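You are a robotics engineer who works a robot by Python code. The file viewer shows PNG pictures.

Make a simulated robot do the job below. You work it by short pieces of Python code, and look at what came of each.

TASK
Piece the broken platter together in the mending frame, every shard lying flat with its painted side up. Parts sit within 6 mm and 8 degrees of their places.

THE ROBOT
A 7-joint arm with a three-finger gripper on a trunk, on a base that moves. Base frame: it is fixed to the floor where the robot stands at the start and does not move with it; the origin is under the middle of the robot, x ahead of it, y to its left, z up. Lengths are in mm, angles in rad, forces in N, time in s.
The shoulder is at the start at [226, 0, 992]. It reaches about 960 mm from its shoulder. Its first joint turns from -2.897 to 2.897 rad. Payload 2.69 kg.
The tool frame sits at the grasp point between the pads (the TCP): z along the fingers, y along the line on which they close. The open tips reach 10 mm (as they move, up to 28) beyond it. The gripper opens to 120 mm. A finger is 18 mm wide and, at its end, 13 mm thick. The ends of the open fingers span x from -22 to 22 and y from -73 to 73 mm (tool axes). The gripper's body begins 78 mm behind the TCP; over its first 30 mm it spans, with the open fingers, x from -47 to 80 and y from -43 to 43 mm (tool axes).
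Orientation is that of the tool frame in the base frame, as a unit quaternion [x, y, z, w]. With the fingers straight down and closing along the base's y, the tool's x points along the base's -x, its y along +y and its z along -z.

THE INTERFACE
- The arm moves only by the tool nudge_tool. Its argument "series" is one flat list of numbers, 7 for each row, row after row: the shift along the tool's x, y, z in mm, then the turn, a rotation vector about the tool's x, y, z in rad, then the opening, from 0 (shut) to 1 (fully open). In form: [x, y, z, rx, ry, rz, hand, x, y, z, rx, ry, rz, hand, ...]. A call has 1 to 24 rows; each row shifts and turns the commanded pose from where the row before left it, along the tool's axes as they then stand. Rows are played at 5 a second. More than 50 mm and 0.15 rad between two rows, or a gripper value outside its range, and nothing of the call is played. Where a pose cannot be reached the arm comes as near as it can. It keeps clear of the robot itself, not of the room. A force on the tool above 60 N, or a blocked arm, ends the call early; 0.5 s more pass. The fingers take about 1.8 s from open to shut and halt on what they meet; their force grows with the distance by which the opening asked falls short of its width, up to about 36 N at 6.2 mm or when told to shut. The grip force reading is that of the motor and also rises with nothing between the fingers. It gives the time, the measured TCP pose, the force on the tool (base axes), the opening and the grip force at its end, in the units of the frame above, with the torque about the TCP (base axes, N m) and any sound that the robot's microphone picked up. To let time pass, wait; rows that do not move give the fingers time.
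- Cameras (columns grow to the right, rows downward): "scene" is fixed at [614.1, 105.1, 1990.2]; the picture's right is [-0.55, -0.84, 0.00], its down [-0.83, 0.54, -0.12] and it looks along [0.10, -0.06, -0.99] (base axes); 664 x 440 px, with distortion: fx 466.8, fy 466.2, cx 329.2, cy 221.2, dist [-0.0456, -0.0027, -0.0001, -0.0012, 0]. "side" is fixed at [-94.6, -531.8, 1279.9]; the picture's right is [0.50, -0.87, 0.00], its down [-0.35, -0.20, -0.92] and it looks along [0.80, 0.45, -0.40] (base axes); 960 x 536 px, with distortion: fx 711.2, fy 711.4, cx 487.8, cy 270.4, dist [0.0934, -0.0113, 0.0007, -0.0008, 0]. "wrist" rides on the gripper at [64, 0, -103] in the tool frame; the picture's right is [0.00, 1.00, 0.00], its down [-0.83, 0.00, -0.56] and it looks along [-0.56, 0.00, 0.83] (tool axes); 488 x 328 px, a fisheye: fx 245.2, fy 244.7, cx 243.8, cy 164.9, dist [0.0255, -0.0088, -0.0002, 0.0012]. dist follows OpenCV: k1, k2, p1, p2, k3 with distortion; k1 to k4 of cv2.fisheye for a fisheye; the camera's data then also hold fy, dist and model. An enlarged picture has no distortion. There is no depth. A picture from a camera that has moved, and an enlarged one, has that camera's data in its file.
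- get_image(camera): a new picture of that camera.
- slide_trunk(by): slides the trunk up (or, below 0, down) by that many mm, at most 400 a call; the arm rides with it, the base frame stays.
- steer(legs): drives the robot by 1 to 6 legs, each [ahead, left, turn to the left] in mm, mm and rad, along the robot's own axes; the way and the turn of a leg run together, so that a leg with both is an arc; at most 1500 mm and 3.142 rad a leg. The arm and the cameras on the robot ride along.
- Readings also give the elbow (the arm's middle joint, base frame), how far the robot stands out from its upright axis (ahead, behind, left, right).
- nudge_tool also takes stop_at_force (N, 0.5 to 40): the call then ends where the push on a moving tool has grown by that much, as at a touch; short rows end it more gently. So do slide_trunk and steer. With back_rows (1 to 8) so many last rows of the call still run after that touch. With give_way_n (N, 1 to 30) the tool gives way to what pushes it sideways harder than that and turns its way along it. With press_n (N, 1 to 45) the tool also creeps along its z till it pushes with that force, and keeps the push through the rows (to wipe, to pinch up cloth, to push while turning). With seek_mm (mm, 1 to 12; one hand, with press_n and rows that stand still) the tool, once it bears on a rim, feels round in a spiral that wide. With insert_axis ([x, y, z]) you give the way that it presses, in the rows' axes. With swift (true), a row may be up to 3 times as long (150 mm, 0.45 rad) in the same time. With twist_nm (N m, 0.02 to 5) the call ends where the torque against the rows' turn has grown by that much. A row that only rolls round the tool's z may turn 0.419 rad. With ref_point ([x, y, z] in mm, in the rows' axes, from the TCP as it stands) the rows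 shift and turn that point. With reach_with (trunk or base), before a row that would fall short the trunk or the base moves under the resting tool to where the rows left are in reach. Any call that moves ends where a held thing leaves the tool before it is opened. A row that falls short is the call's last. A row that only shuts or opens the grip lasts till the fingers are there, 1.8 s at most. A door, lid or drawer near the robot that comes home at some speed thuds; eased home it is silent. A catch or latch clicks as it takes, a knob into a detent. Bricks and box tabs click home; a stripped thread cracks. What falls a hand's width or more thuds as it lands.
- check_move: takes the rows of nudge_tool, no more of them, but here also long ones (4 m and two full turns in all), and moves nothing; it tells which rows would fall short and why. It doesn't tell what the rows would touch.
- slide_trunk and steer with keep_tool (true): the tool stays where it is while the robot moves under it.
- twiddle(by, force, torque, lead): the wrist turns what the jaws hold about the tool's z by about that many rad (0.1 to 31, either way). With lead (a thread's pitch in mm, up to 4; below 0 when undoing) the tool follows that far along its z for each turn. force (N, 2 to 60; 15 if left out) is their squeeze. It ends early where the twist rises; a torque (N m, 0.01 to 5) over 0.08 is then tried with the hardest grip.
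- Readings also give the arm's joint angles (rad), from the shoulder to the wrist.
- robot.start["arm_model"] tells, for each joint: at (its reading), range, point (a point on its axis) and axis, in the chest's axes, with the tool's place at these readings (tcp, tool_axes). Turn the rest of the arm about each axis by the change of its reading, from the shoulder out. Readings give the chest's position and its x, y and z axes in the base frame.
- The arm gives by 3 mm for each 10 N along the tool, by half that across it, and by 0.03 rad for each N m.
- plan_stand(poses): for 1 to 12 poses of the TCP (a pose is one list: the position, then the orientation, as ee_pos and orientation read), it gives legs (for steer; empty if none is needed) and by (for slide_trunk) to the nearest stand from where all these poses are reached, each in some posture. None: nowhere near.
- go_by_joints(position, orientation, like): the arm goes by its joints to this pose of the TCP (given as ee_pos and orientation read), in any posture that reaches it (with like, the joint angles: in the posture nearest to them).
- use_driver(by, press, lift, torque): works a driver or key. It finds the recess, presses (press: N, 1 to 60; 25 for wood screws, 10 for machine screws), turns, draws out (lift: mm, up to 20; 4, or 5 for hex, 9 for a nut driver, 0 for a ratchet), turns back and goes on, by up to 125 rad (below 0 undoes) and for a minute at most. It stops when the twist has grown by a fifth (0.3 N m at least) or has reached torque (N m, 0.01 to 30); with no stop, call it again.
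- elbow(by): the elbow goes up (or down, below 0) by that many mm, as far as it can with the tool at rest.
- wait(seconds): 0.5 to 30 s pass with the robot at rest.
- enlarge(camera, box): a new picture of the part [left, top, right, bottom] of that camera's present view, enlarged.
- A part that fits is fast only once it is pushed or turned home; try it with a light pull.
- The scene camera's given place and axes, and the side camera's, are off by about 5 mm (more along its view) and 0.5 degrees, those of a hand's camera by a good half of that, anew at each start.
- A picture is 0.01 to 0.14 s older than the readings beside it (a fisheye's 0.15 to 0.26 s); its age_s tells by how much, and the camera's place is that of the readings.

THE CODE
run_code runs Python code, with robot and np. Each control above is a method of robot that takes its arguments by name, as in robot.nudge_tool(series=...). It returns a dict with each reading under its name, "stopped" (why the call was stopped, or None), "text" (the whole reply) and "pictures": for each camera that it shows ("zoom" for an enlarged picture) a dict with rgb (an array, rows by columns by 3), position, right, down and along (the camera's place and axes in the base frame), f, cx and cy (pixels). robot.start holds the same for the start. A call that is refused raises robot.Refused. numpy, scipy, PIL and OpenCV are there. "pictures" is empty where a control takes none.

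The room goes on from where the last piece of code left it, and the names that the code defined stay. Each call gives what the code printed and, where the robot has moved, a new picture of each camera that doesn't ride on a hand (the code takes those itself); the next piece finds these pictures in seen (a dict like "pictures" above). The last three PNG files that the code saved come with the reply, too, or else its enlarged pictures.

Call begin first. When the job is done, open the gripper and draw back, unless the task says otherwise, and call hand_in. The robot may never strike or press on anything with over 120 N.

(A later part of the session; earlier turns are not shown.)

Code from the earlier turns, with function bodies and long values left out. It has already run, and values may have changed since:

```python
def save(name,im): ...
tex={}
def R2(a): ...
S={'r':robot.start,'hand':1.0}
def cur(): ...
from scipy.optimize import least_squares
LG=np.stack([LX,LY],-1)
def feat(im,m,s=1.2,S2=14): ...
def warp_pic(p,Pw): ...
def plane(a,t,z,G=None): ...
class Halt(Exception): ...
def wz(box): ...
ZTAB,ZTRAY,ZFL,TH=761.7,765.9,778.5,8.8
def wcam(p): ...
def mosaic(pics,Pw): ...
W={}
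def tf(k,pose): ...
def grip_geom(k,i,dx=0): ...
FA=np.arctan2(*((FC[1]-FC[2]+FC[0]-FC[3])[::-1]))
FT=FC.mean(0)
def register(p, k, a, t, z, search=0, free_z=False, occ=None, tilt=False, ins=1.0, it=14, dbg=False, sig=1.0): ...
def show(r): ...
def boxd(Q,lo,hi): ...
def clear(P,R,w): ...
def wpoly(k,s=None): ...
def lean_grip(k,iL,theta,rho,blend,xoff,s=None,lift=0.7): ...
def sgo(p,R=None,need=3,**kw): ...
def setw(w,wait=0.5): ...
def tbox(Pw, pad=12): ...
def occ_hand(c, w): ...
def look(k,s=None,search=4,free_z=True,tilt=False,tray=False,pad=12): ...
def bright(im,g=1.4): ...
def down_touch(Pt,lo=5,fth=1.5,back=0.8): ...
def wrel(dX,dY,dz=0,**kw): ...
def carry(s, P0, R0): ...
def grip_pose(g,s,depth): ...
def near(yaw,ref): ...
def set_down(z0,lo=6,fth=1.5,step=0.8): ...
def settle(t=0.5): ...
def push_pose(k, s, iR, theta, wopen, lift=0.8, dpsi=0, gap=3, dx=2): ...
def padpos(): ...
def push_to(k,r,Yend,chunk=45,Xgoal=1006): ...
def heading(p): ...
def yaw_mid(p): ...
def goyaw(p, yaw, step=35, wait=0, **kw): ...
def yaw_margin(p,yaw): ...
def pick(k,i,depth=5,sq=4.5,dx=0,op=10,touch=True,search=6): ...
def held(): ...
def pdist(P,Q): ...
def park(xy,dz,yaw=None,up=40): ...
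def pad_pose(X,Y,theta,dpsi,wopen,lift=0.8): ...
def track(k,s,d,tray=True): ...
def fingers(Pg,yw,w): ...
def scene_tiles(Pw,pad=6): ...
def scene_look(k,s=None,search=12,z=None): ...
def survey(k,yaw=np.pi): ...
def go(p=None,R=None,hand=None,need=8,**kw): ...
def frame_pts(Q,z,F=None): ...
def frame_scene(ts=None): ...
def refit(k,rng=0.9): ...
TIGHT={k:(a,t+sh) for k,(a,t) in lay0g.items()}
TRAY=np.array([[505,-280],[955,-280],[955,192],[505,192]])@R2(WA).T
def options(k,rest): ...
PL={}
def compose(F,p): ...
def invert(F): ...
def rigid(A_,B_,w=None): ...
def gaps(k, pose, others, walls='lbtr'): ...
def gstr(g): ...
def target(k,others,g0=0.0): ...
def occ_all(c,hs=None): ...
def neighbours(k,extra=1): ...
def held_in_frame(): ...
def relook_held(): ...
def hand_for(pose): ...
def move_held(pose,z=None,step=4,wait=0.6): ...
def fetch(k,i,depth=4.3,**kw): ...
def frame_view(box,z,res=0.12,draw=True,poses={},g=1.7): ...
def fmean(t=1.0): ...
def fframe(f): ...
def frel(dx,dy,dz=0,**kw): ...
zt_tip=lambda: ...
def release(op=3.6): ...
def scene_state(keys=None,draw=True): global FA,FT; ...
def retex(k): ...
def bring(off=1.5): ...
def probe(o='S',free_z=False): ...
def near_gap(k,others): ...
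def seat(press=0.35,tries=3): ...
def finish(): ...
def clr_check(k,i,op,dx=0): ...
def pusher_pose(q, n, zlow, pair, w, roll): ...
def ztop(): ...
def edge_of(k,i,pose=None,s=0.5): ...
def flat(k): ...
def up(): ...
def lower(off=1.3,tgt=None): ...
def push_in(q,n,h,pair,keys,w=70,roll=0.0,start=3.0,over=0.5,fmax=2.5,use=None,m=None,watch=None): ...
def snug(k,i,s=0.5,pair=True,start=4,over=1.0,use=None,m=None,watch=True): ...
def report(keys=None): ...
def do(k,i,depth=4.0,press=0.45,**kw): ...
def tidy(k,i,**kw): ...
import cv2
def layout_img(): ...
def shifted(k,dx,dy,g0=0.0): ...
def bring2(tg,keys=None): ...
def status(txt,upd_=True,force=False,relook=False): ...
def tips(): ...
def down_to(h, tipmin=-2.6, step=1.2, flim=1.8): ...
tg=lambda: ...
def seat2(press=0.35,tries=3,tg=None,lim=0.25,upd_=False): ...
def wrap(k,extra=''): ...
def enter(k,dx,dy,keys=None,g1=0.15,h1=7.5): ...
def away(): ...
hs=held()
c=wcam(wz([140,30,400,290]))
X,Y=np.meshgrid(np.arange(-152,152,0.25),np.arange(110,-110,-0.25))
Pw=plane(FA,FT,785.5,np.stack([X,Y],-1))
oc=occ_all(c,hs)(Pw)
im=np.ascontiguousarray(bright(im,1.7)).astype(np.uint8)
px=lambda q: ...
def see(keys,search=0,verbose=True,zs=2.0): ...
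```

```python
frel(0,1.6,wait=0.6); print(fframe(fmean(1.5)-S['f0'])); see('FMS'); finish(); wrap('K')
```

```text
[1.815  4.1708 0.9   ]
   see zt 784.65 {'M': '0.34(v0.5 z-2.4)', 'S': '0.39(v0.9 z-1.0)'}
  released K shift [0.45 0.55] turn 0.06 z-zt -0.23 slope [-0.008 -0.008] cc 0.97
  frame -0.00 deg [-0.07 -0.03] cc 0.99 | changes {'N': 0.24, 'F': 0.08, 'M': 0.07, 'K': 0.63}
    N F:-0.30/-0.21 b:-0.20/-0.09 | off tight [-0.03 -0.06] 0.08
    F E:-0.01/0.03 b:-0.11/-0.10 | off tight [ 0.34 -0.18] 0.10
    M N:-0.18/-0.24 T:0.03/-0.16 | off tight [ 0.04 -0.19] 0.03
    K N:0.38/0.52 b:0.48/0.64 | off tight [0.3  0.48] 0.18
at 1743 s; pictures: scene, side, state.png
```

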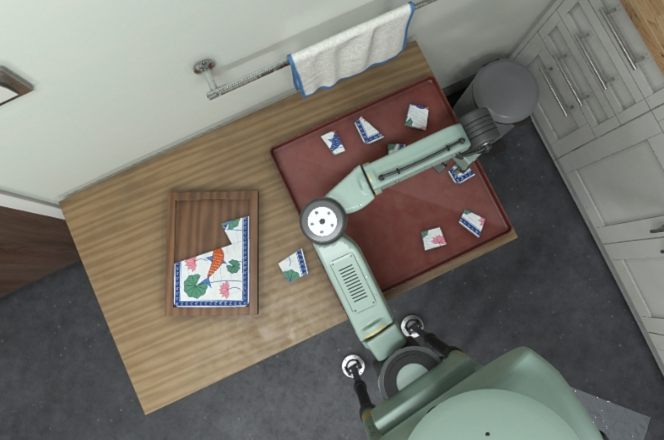

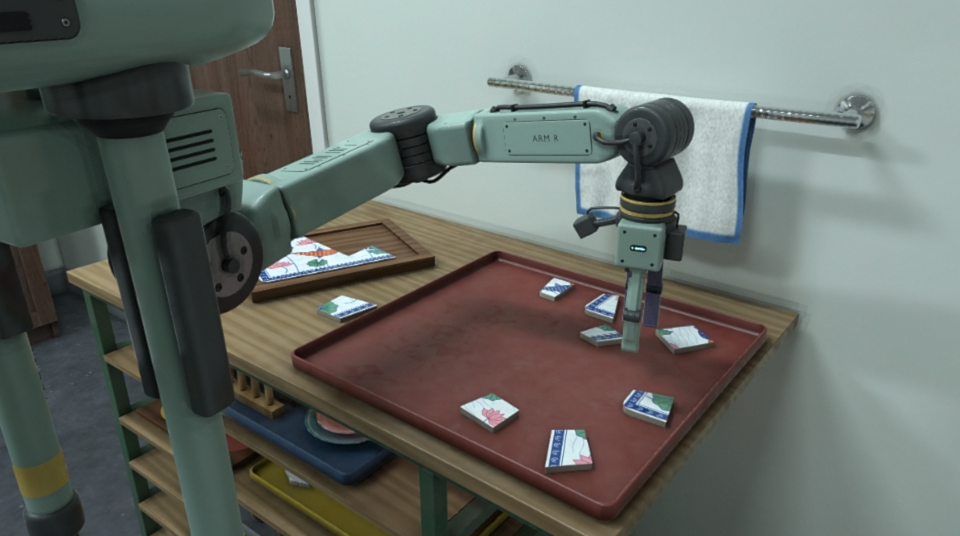

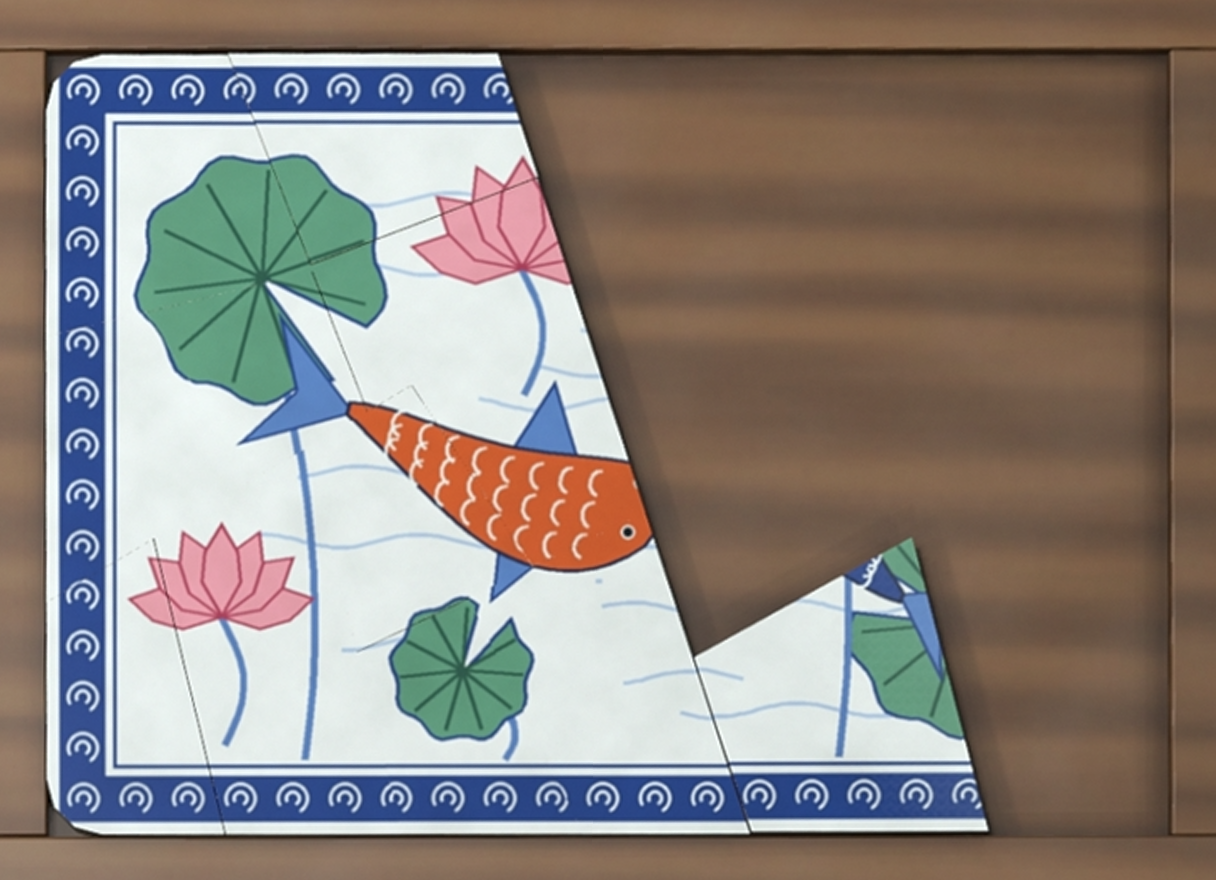

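```python
tidy('K',0,s=0.55,over=2.0,use='NFMT',m=[-0.7,-0.7])
```

```text
push -0.5 [-0.5 -0.3  1.1] pad -1.37 N:0.41/0.56 b:0.53/0.72 w 75.2
   push 0.5 [-0.5 -0.3  2.3] pad -0.13 N:0.38/0.52 b:0.55/0.72 w 75.2
   push 1.5 [-0.8  0.2  0.8] pad 0.69 N:-0.17/-0.08 b:0.21/0.32 w 75.5
   push 2.0 [0.9 0.4 1.2] pad 0.66 N:-0.16/-0.07 b:0.20/0.31 w 75.5
  frame -0.00 deg [-0.08 -0.03] cc 0.99 | changes {'N': 0.05, 'F': 0.03, 'M': 0.01, 'K': 0.18}
    N F:-0.31/-0.21 b:-0.21/-0.10 | off tight [-0.07 -0.07] 0.08
    F E:-0.05/-0.01 b:-0.13/-0.13 | off tight [ 0.31 -0.2 ] 0.10
    M N:-0.18/-0.24 T:0.03/-0.17 | off tight [ 0.03 -0.18] 0.03
    K N:-0.13/-0.08 b:0.07/0.13 | off tight [-0.2   0.04] 0.08
at 1773 s; pictures: scene, side, w.png, state.png
```

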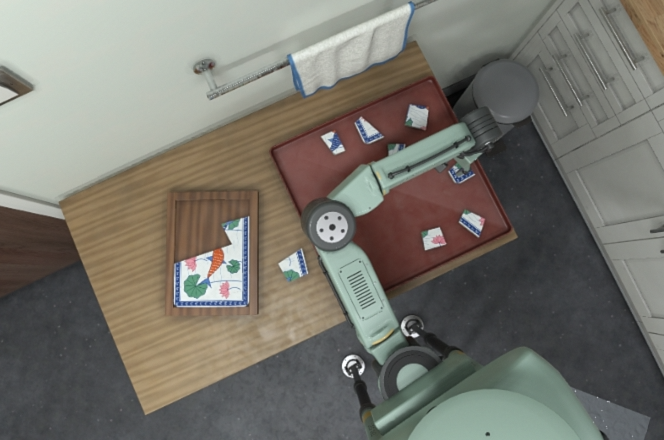

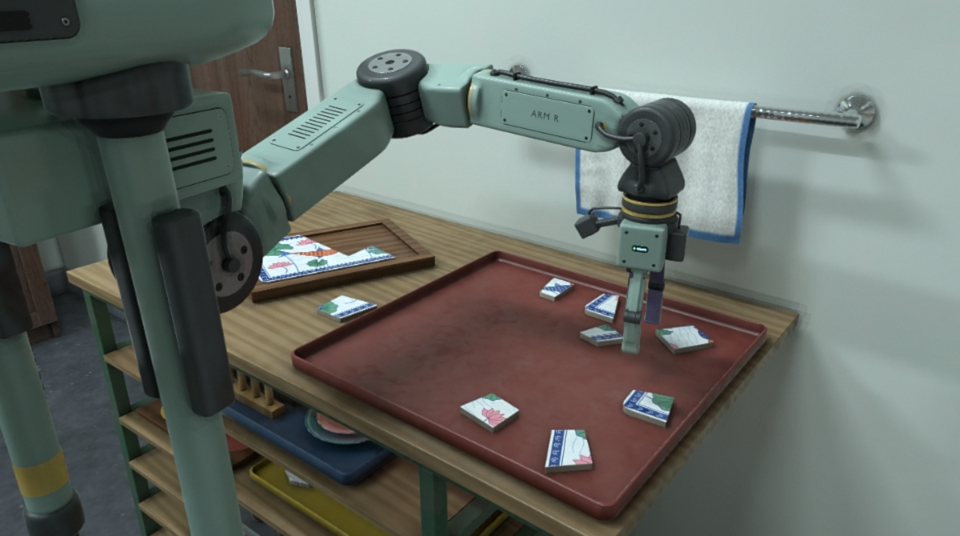

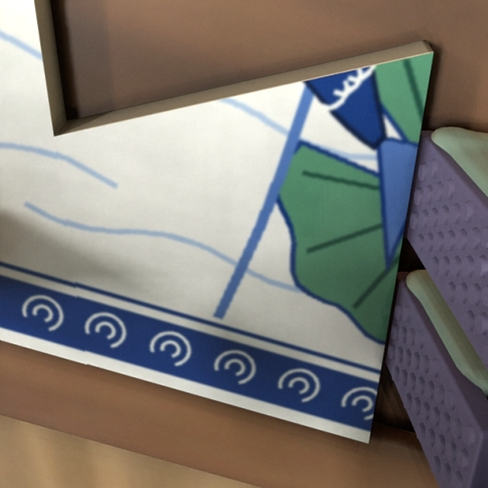

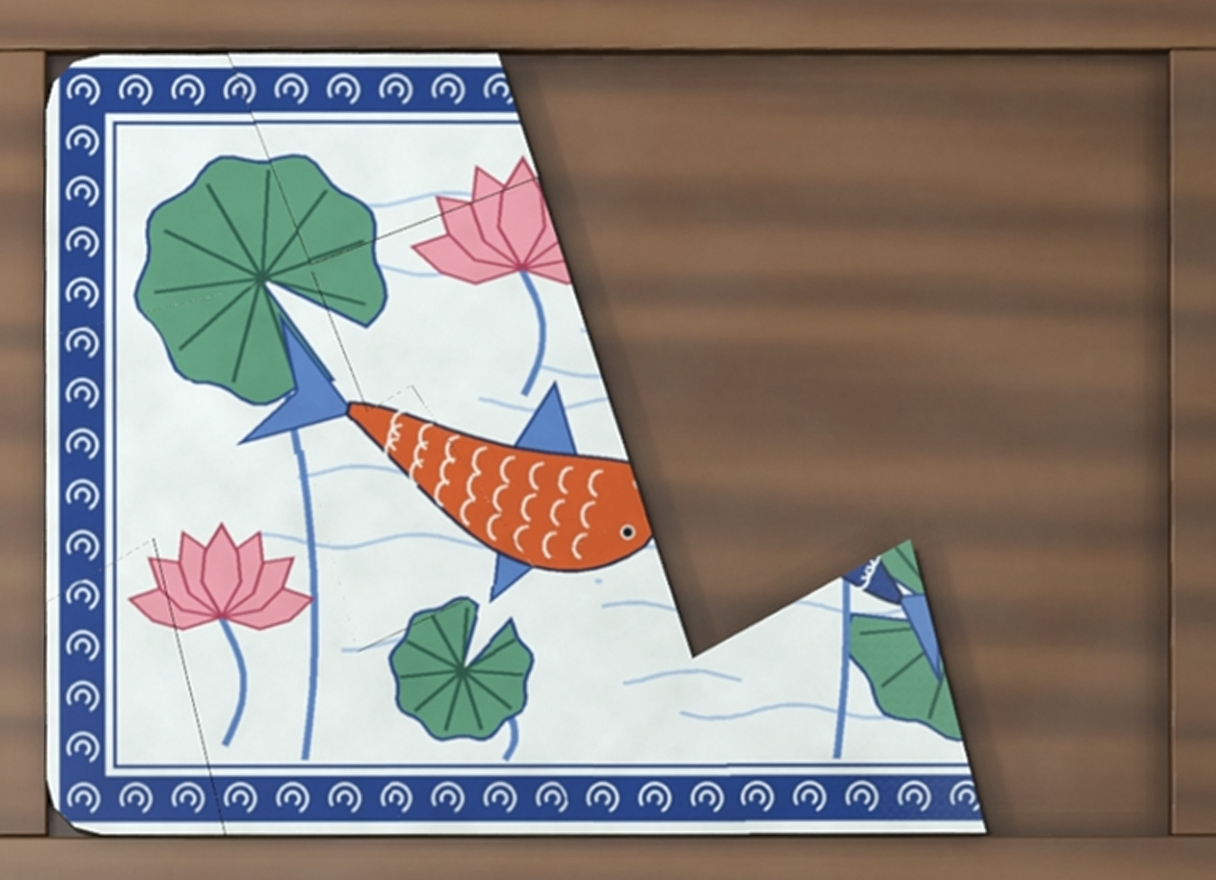

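```python
def footprint(k,opts,size=90):
    X,Y=np.meshgrid(np.arange(-size,size,0.3),np.arange(size,-size,-0.3)); t=W[k]['t']
    ts=scene_tiles(np.c_[t+0.9*size*np.array([[-1,-1],[1,-1],[1,1],[-1,1]]),np.full(4,774)],pad=3)
    im=mosaic(ts,plane(0,t,774,np.stack([X,Y],-1)))[0]; im=np.ascontiguousarray(bright(im,1.4)).astype(np.uint8)
    px=lambda q:(int((q[0]-t[0]+size)/0.3),int((size-(q[1]-t[1]))/0.3))
    for (i,dx),col in zip(opts,[(0,255,0),(0,255,255),(255,0,255)]):
        g=grip_geom(k,i,dx); Pg,yw=grip_pose(g,W[k],4)
        for f in fingers(Pg,yw,g['w']+10): cv2.polylines(im,[np.array([px(q) for q in f])],True,col,1)
    cv2.polylines(im,[np.array([px(q) for q in TRAY])],True,(255,255,0),1); return im
goyaw([720,-60,865],np.pi*0.55,wait=0.5)
for k in 'OKHB'.replace('K',''):
    r=scene_look(k,z=ZTRAY+TH); print(k,show(r))
    if r and r['cc']>0.9: W[k]=r
a=footprint('O',[(1,0),(2,0)]); b=footprint('B',[(2,0),(1,0)]); save('p.png',np.hstack([a,b]))
```

```text
O a 0.08 t [ 648.61 -336.37] z 774.70 sl [0. 0.] cc 0.99 vis 1.00
H a 0.04 t [ 789.41 -221.33] z 774.70 sl [0. 0.] cc 1.00 vis 1.00
B a -14.06 t [903.72 -94.43] z 774.70 sl [0. 0.] cc 1.00 vis 1.00
at 1776 s; pictures: scene, side, p.png
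```

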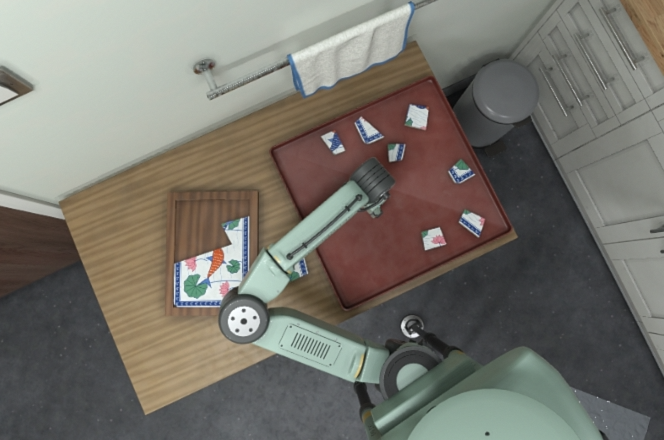

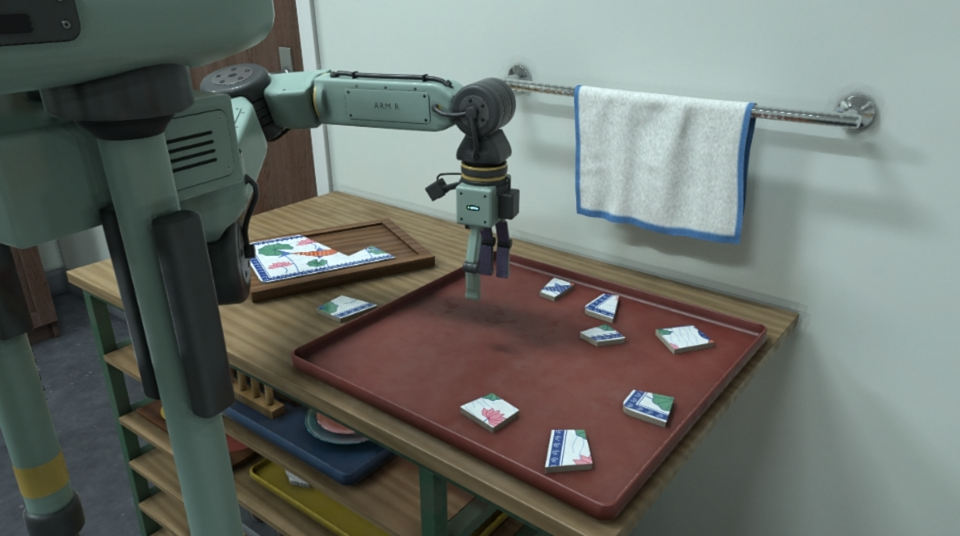

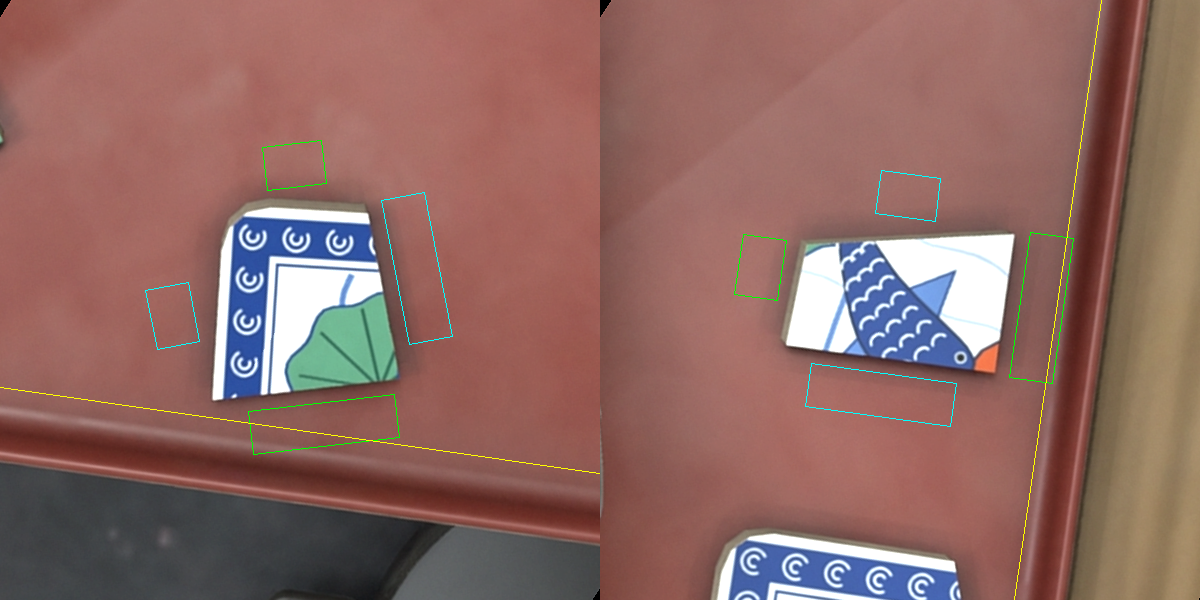

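```python
fetch('B',2,depth=4.0,op=7); print(S['r']['force'])
bring2(lambda: target('B',PL,1.5),'KMNF'); save('w.png',bright(wz([120,20,370,270])['rgb'],1.6))
```

```text
B touch None w 62.1 61.9 grip 20.1 F [0.2, 0.5, -0.4] | a -14.02 t [902.78 -94.86] z 774.24 sl [0. 0.] cc 0.98 vis 1.00 | a -14.08 t [902.77 -94.64] z 774.52 sl [-0.002  0.006] cc 0.98 vis 0.97
  lifted: slip [-0.  0.] 0.01 [-0.003  0.007] grip 20.7
  depth in hand 4.02
[-0.6, -1.0, 0.2]
  held moved 0.03 grip 20.6
   see zt 787.78 {'K': '0.02(v1.0 z+0.1)', 'F': '0.07(v1.0 z-0.4)'}
  hover: h 11.1 tips 7.1 K:1.01/0.73 N:1.56/1.34   seen KF
at 1799 s; pictures: scene, side, w.png
```

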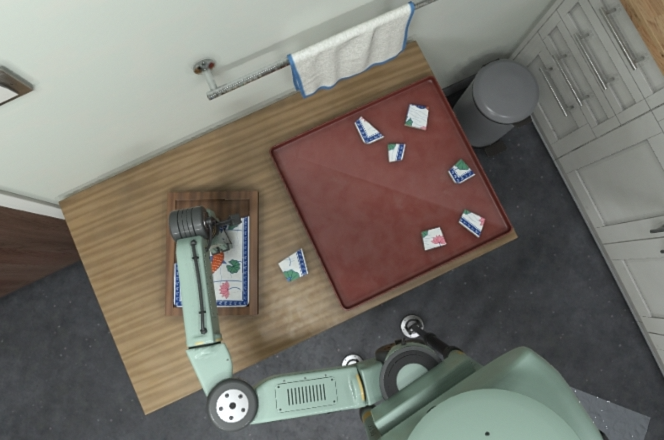

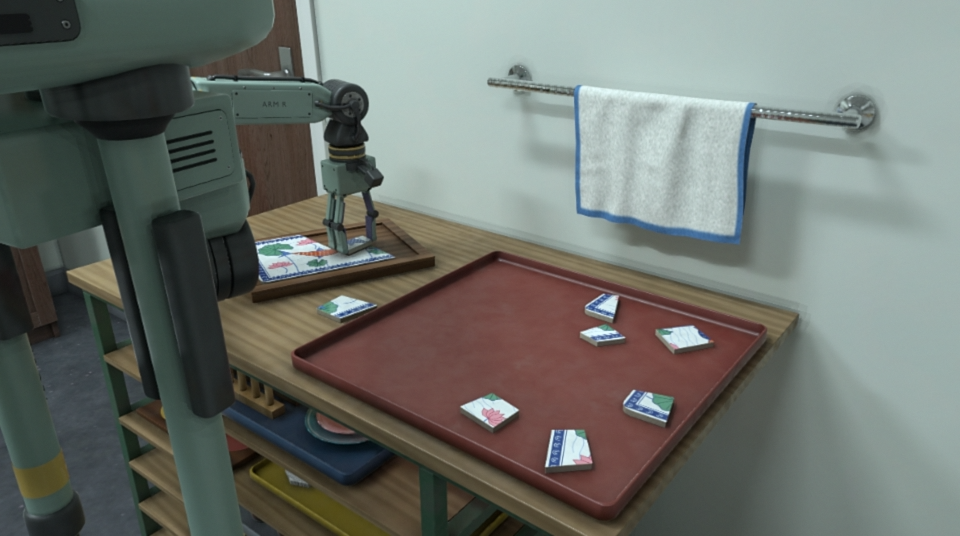

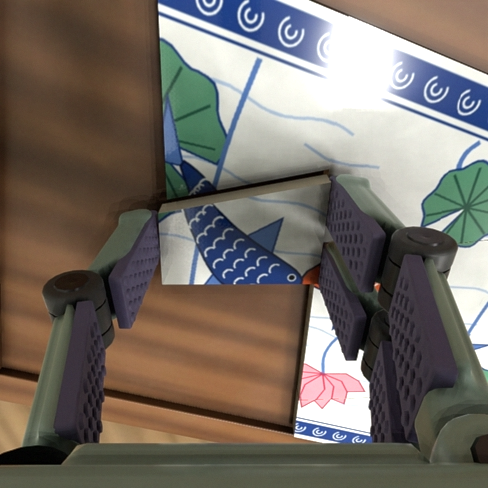

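```python
def lower2():
    felt=down_to(1.0,tipmin=-1.8,step=1.2); status('low',force=True,relook=True,upd_=False)
    if tips()>1.4: raise Halt('stopped high')
lower2(); seat2(0.35); finish(); wrap('B')
```

```text
felt [1.  0.9 2.6] at h 2.7 tips -1.3
  low: h 4.3 tips 0.3 K:1.06/0.80 N:1.60/1.39 F [1.5 0.7 4. ] slip 0.03 seen KF
  seat: h 4.3 tips 0.3 K:0.15/0.26 N:0.17/0.20 F [1.1 1.3 3.8] slip 0.00 seen KF
  released B shift [-0.16  0.7 ] turn 0.16 z-zt 0.40 slope [ 0.012 -0.005] cc 0.98
  frame -0.00 deg [-0.08 -0.03] cc 0.99 | changes {'K': 0.02, 'N': 0.02, 'M': 0.13, 'B': 0.34}
    K N:-0.12/-0.08 b:0.06/0.13 | off tight [-0.18  0.04] 0.09
    N F:-0.30/-0.22 b:-0.22/-0.09 | off tight [-0.07 -0.08] 0.09
    M N:-0.17/-0.23 T:-0.11/-0.30 | off tight [-0.1  -0.24] 0.03
    B K:0.51/0.65 N:0.15/0.17 | off tight [-0.22  0.6 ] 0.20
at 1822 s; pictures: scene, side, state.png
```

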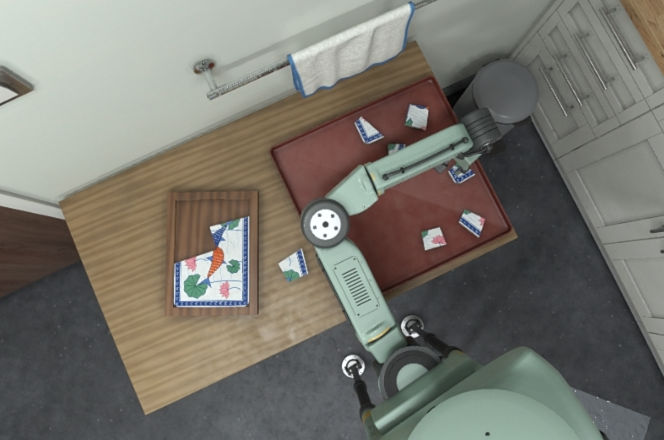

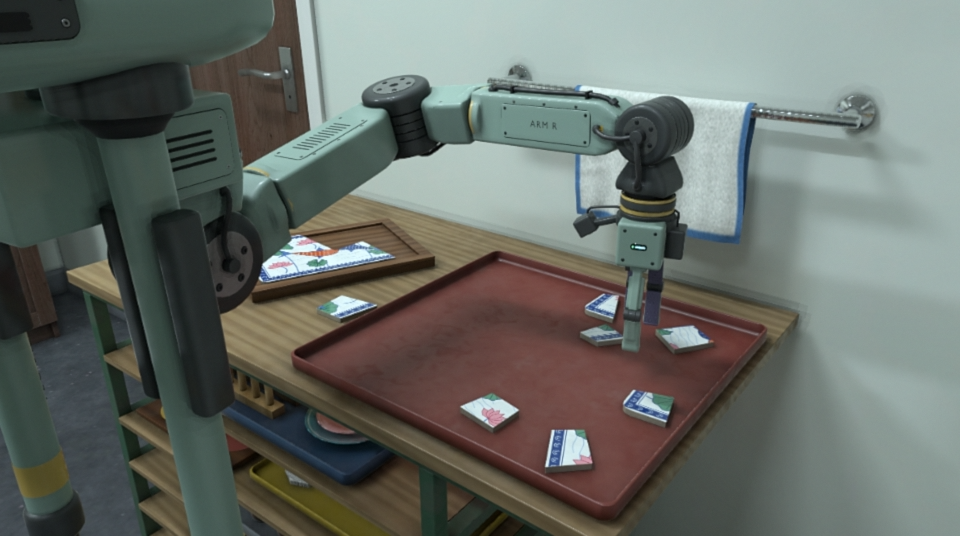

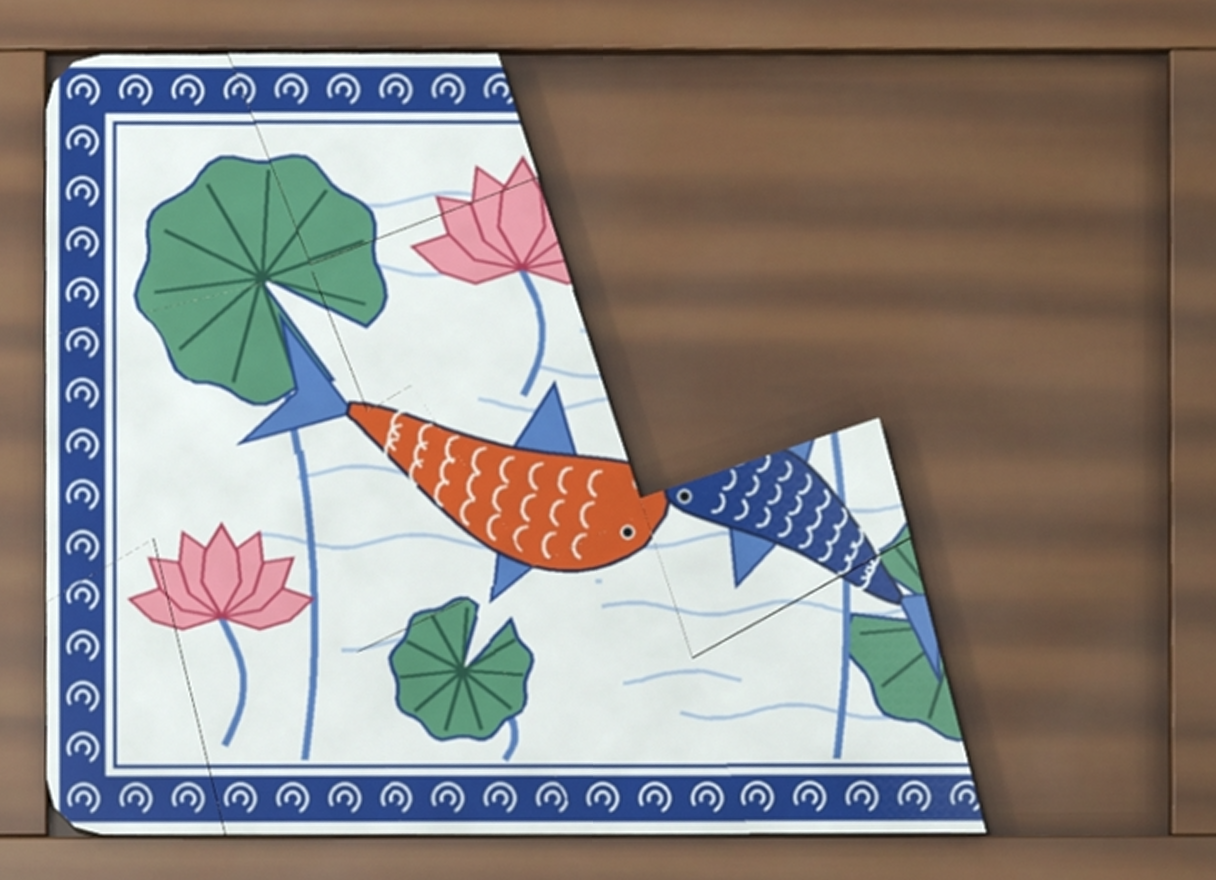

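```python
def aim(k,want):
    T=tf(k,TIGHT[k]); x0=np.r_[TIGHT[k][0],TIGHT[k][1]]
    def f(x):
        g=[(v-want[n_]) for n_,v in gaps(k,(x[0],x[1:]),PL) if n_ in want]; g=np.array(g)
        return np.r_[(tf(k,(x[0],x[1:]))-T).ravel()*0.03,np.where(g<0,2*g,g)]
    x=least_squares(f,x0,x_scale=[0.01,1,1]).x; return (x[0],x[1:])
print(gstr(gaps('O',aim('O',{'K':2.0,'b':1.6}),PL)))
fetch('O',2,depth=4.0); bring2(lambda: aim('O',{'K':2.0,'b':1.6}),'KBNM'); save('w.png',bright(wz([120,20,370,270])['rgb'],1.6))
```

```text
K:1.99/2.04 b:1.59/1.65 r:1.45/1.52
scene view poor a 0.03 t [ 648.58 -336.36] z 774.70 sl [0. 0.] cc 0.79 vis 1.00
O touch None w 51.7 51.3 grip 23.6 F [0.7, -1.0, -0.4] | a 0.19 t [ 647.72 -336.02] z 774.76 sl [0. 0.] cc 0.99 vis 1.00 | a 0.19 t [ 647.72 -336.34] z 775.26 sl [0.004 0.002] cc 0.98 vis 0.98
  lifted: slip [ 0.   -0.01] 0.01 [0.004 0.002] grip 22.7
  depth in hand 4.36
  held moved 0.05 grip 23.0
   see zt 786.82 {'N': '0.26(v0.4 z-2.0)'}
  hover: h 11.6 tips 7.2 K:3.07/2.87 b:1.30/1.59 r:0.27/0.63   seen N
at 1845 s; pictures: scene, side, w.png
```

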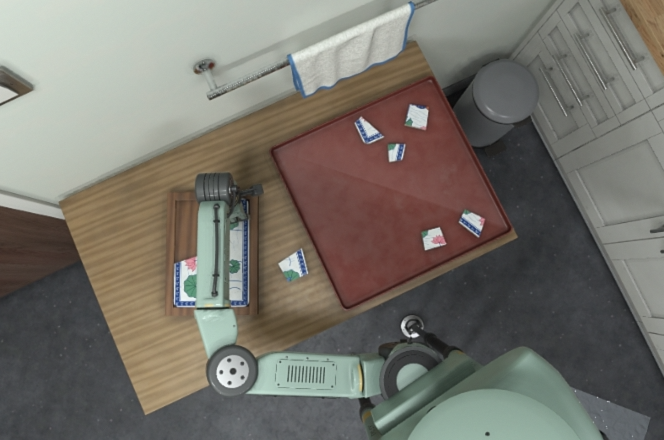

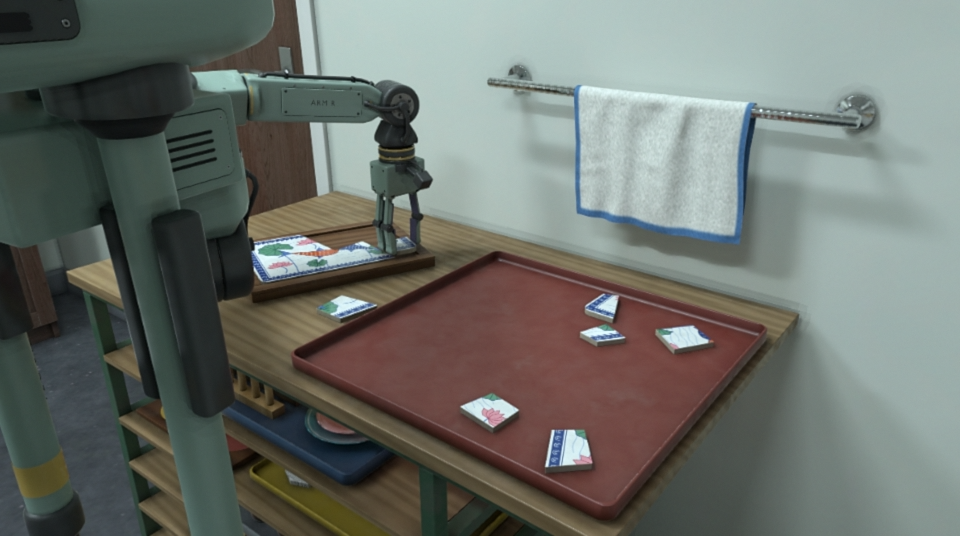

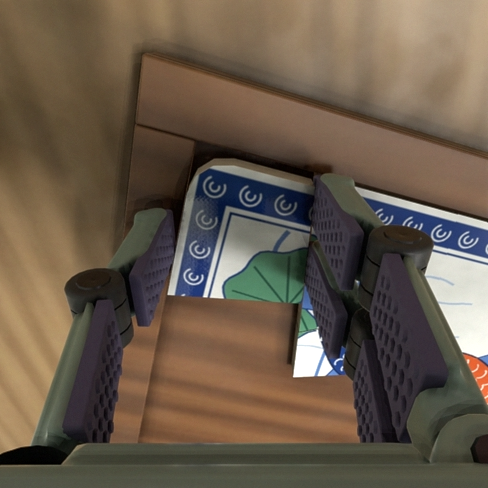

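```python
def feel(d,fstop=1.6,step=0.6,maxd=5):
    d=np.array(d,float)/np.linalg.norm(d); s=0
    while s<maxd-1e-6:
        frel(*(d*step)); s+=step; f=fframe(fmean(1.0)-S['f0'])
        if -f[:2]@d>fstop:
            f=(f+fframe(fmean(1.2)-S['f0']))/2
            if -f[:2]@d>fstop: print('  touched after %.1f'%s,np.round(f,1)); return s
    print('  no touch in',s,np.round(f,1)); return None
S['keys']='KBNMF'
move_held(aim('O',{'K':2.4,'b':2.2}))
if down_to(7.6): raise Halt('touched')
status('stage 1',upd_=False,force=True); feel([-0.97,-0.1]); status('at K',upd_=False,relook=True)
save('w.png',bright(wz([170,70,370,270])['rgb'],1.7))
```

```text
stage 1: h 7.9 tips 3.5 K:2.16/2.43 b:2.29/2.17 r:1.45/1.27 F [-0.3 -0.9  1.5]  seen N
  touched after 2.4 [2.  0.3 0.7]
  at K: h 8.1 tips 3.7 K:-0.15/-0.03 b:2.49/2.50 r:3.90/3.88  slip 0.09 seen N
at 1860 s; pictures: scene, side, w.png
```

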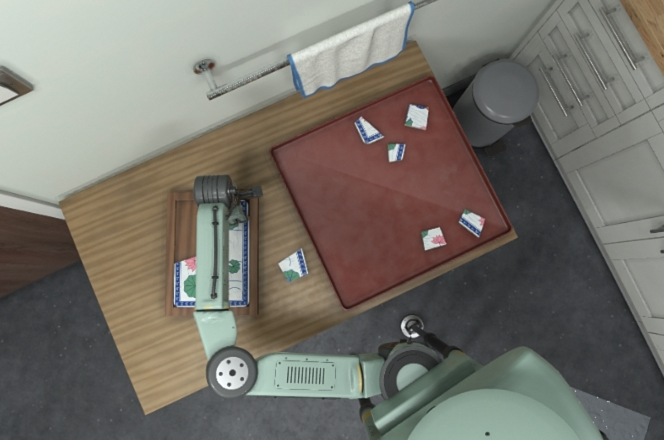

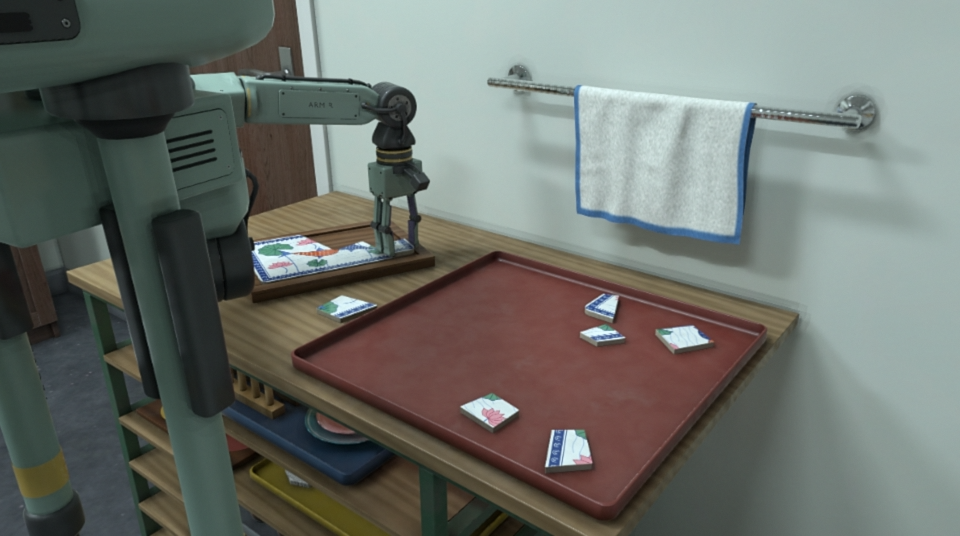

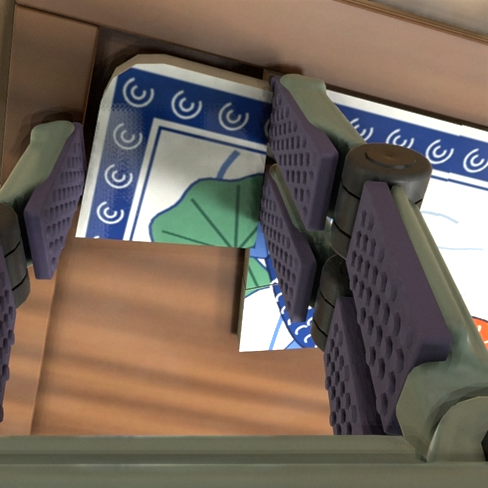

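```python
frel(0.5,0); felt=down_to(1.0,tipmin=-1.8); status('low',force=True,relook=True,upd_=False)
if tips()>1.6: raise Halt('high')
S['f0']=S['f0']; feel([0.2,-0.97],fstop=2.2); status('at wall',upd_=False,force=True)
```

```text
felt [ 1.5 -0.6  4. ] at h 4.5 tips 0.1
  low: h 4.9 tips 0.5 K:-0.40/-0.35 b:2.18/2.25 r:4.08/4.15 F [ 1.4 -0.4  4.3] slip 0.03 seen N
  touched after 3.6 [1.9 4.6 4.2]
  at wall: h 5.2 tips 0.9 K:-0.12/-0.08 b:0.33/0.40 r:3.30/3.38 F [1.7 4.7 4.6]  seen N
at 1878 s; pictures: scene, side, 3910_zoom.png, 3911_zoom.png, 3912_zoom.png
```

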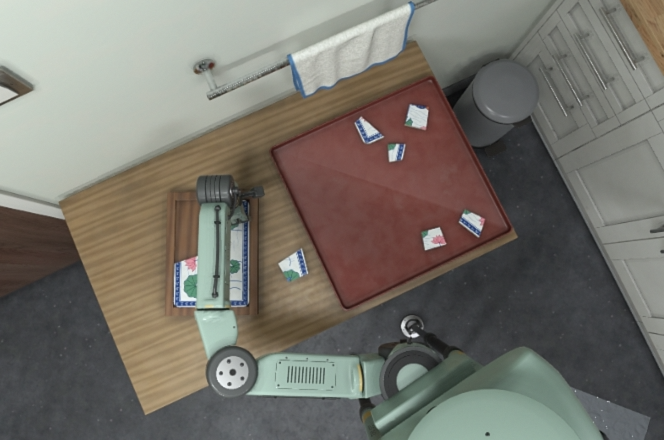

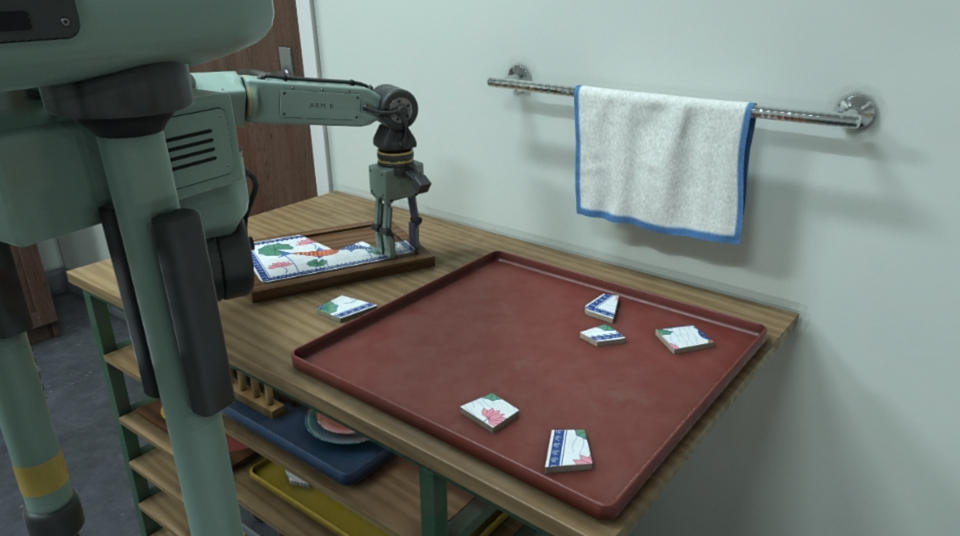

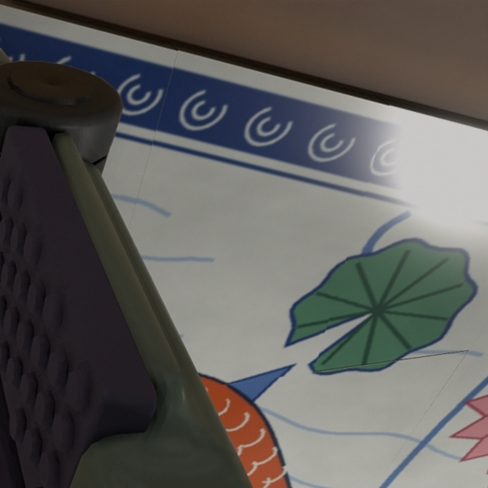

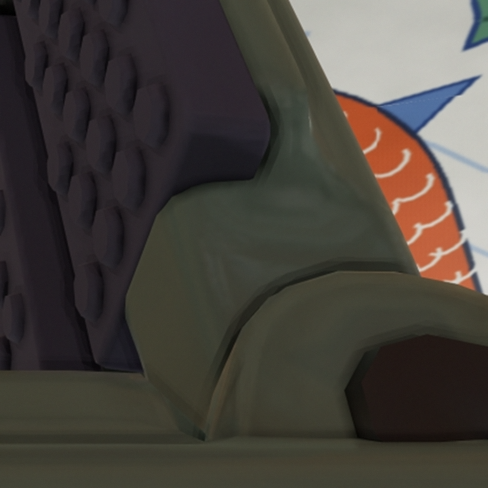

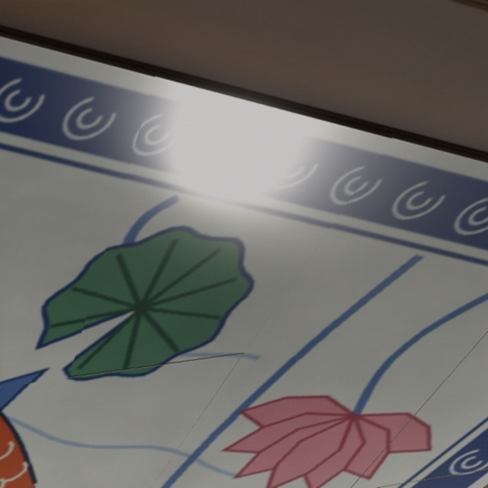

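```python
frel(0,0.6,wait=0.5); see('KBNMF'); finish(); wrap('O','B')
```

```text
see zt 785.02 {'N': '0.15(v0.4 z-1.1)'}
  released O shift [0.41 0.54] turn 0.30 z-zt 0.67 slope [-0.002 -0.003] cc 0.94
  frame -0.01 deg [-0.1  -0.03] cc 0.99 | changes {'K': 0.32, 'B': 0.02, 'N': 0.32, 'O': 0.47}
    K N:-0.13/-0.08 b:0.02/-0.06 | off tight [-0.42 -0.06] -0.06
    B K:0.41/0.70 N:0.24/0.35 | off tight [-0.22  0.58] 0.19
    N F:-0.55/-0.31 b:-0.14/-0.12 | off tight [-0.3  -0.01] -0.06
    O K:0.48/0.30 b:0.59/0.74 r:3.13/3.31 | off tight [-0.27  0.67] 0.17
at 1888 s; pictures: scene, side, state.png
```

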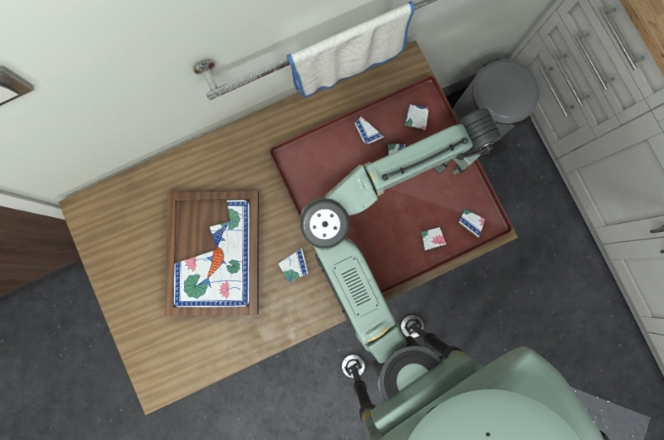

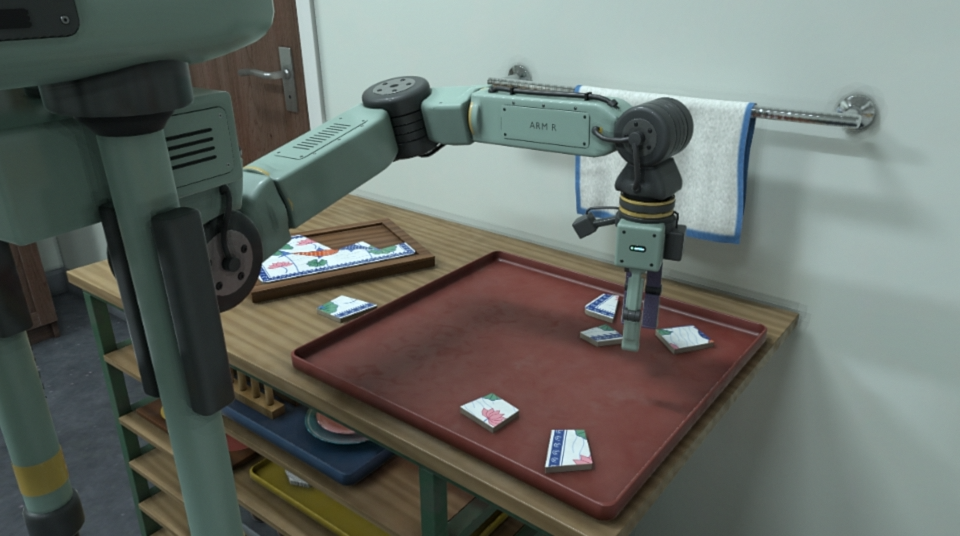

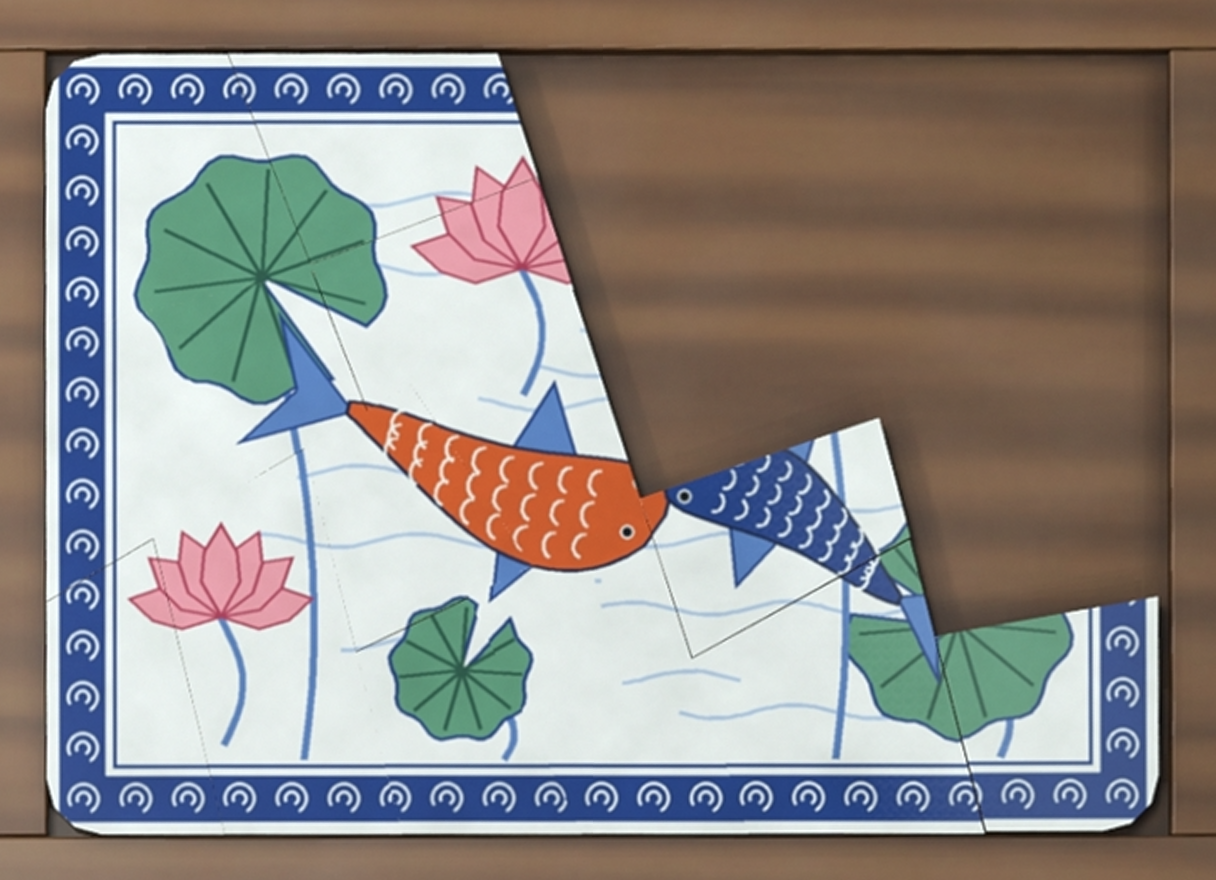

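```python
fetch('A',2,depth=4.0); bring2(lambda: aim('A',{'K':1.7,'B':1.7,'O':1.5}),'BKON')
g,_=status('hover2',upd_=False)
if min(v for n_,v in g)<0.7: move_held(aim('A',{'K':1.6,'B':1.6,'O':1.5})); status('hover3',upd_=False)
lower2(); save('w.png',bright(wz([120,20,370,270])['rgb'],1.6))
```

```text
A touch None w 62.5 62.5 grip 20.6 F [0.6, -0.8, -1.2] | a 0.44 t [681.46 175.79] z 770.84 sl [0. 0.] cc 0.98 vis 1.00 | a 0.38 t [681.4  175.71] z 770.41 sl [-0.002  0.006] cc 0.98 vis 0.99
  lifted: slip [0.02 0.  ] 0.01 [-0.002  0.006] grip 20.6
  depth in hand 3.13
  held moved 0.02 grip 20.7
   see zt 789.04 {'B': '0.06(v0.7 z+0.4)', 'K': '0.11(v1.0 z+0.4)', 'O': '0.16(v0.8 z-0.7)'}
  hover: h 11.6 tips 8.5 B:1.46/1.52 K:1.94/2.05 O:0.83/1.03 r:1.70/2.13   seen BKO
  hover2: h 11.7 tips 8.6 B:1.46/1.52 K:1.93/2.04 O:0.88/1.09 r:1.72/2.13   seen BKO
  felt [0.7 0.8 3.6] at h 2.1 tips -1.0
  low: h 3.3 tips 0.2 B:1.19/1.29 K:1.72/1.85 O:1.07/1.35 r:1.99/2.48 F [0.5 1.6 4.2] slip 0.04 seen BKO
at 1923 s; pictures: scene, side, w.png
```

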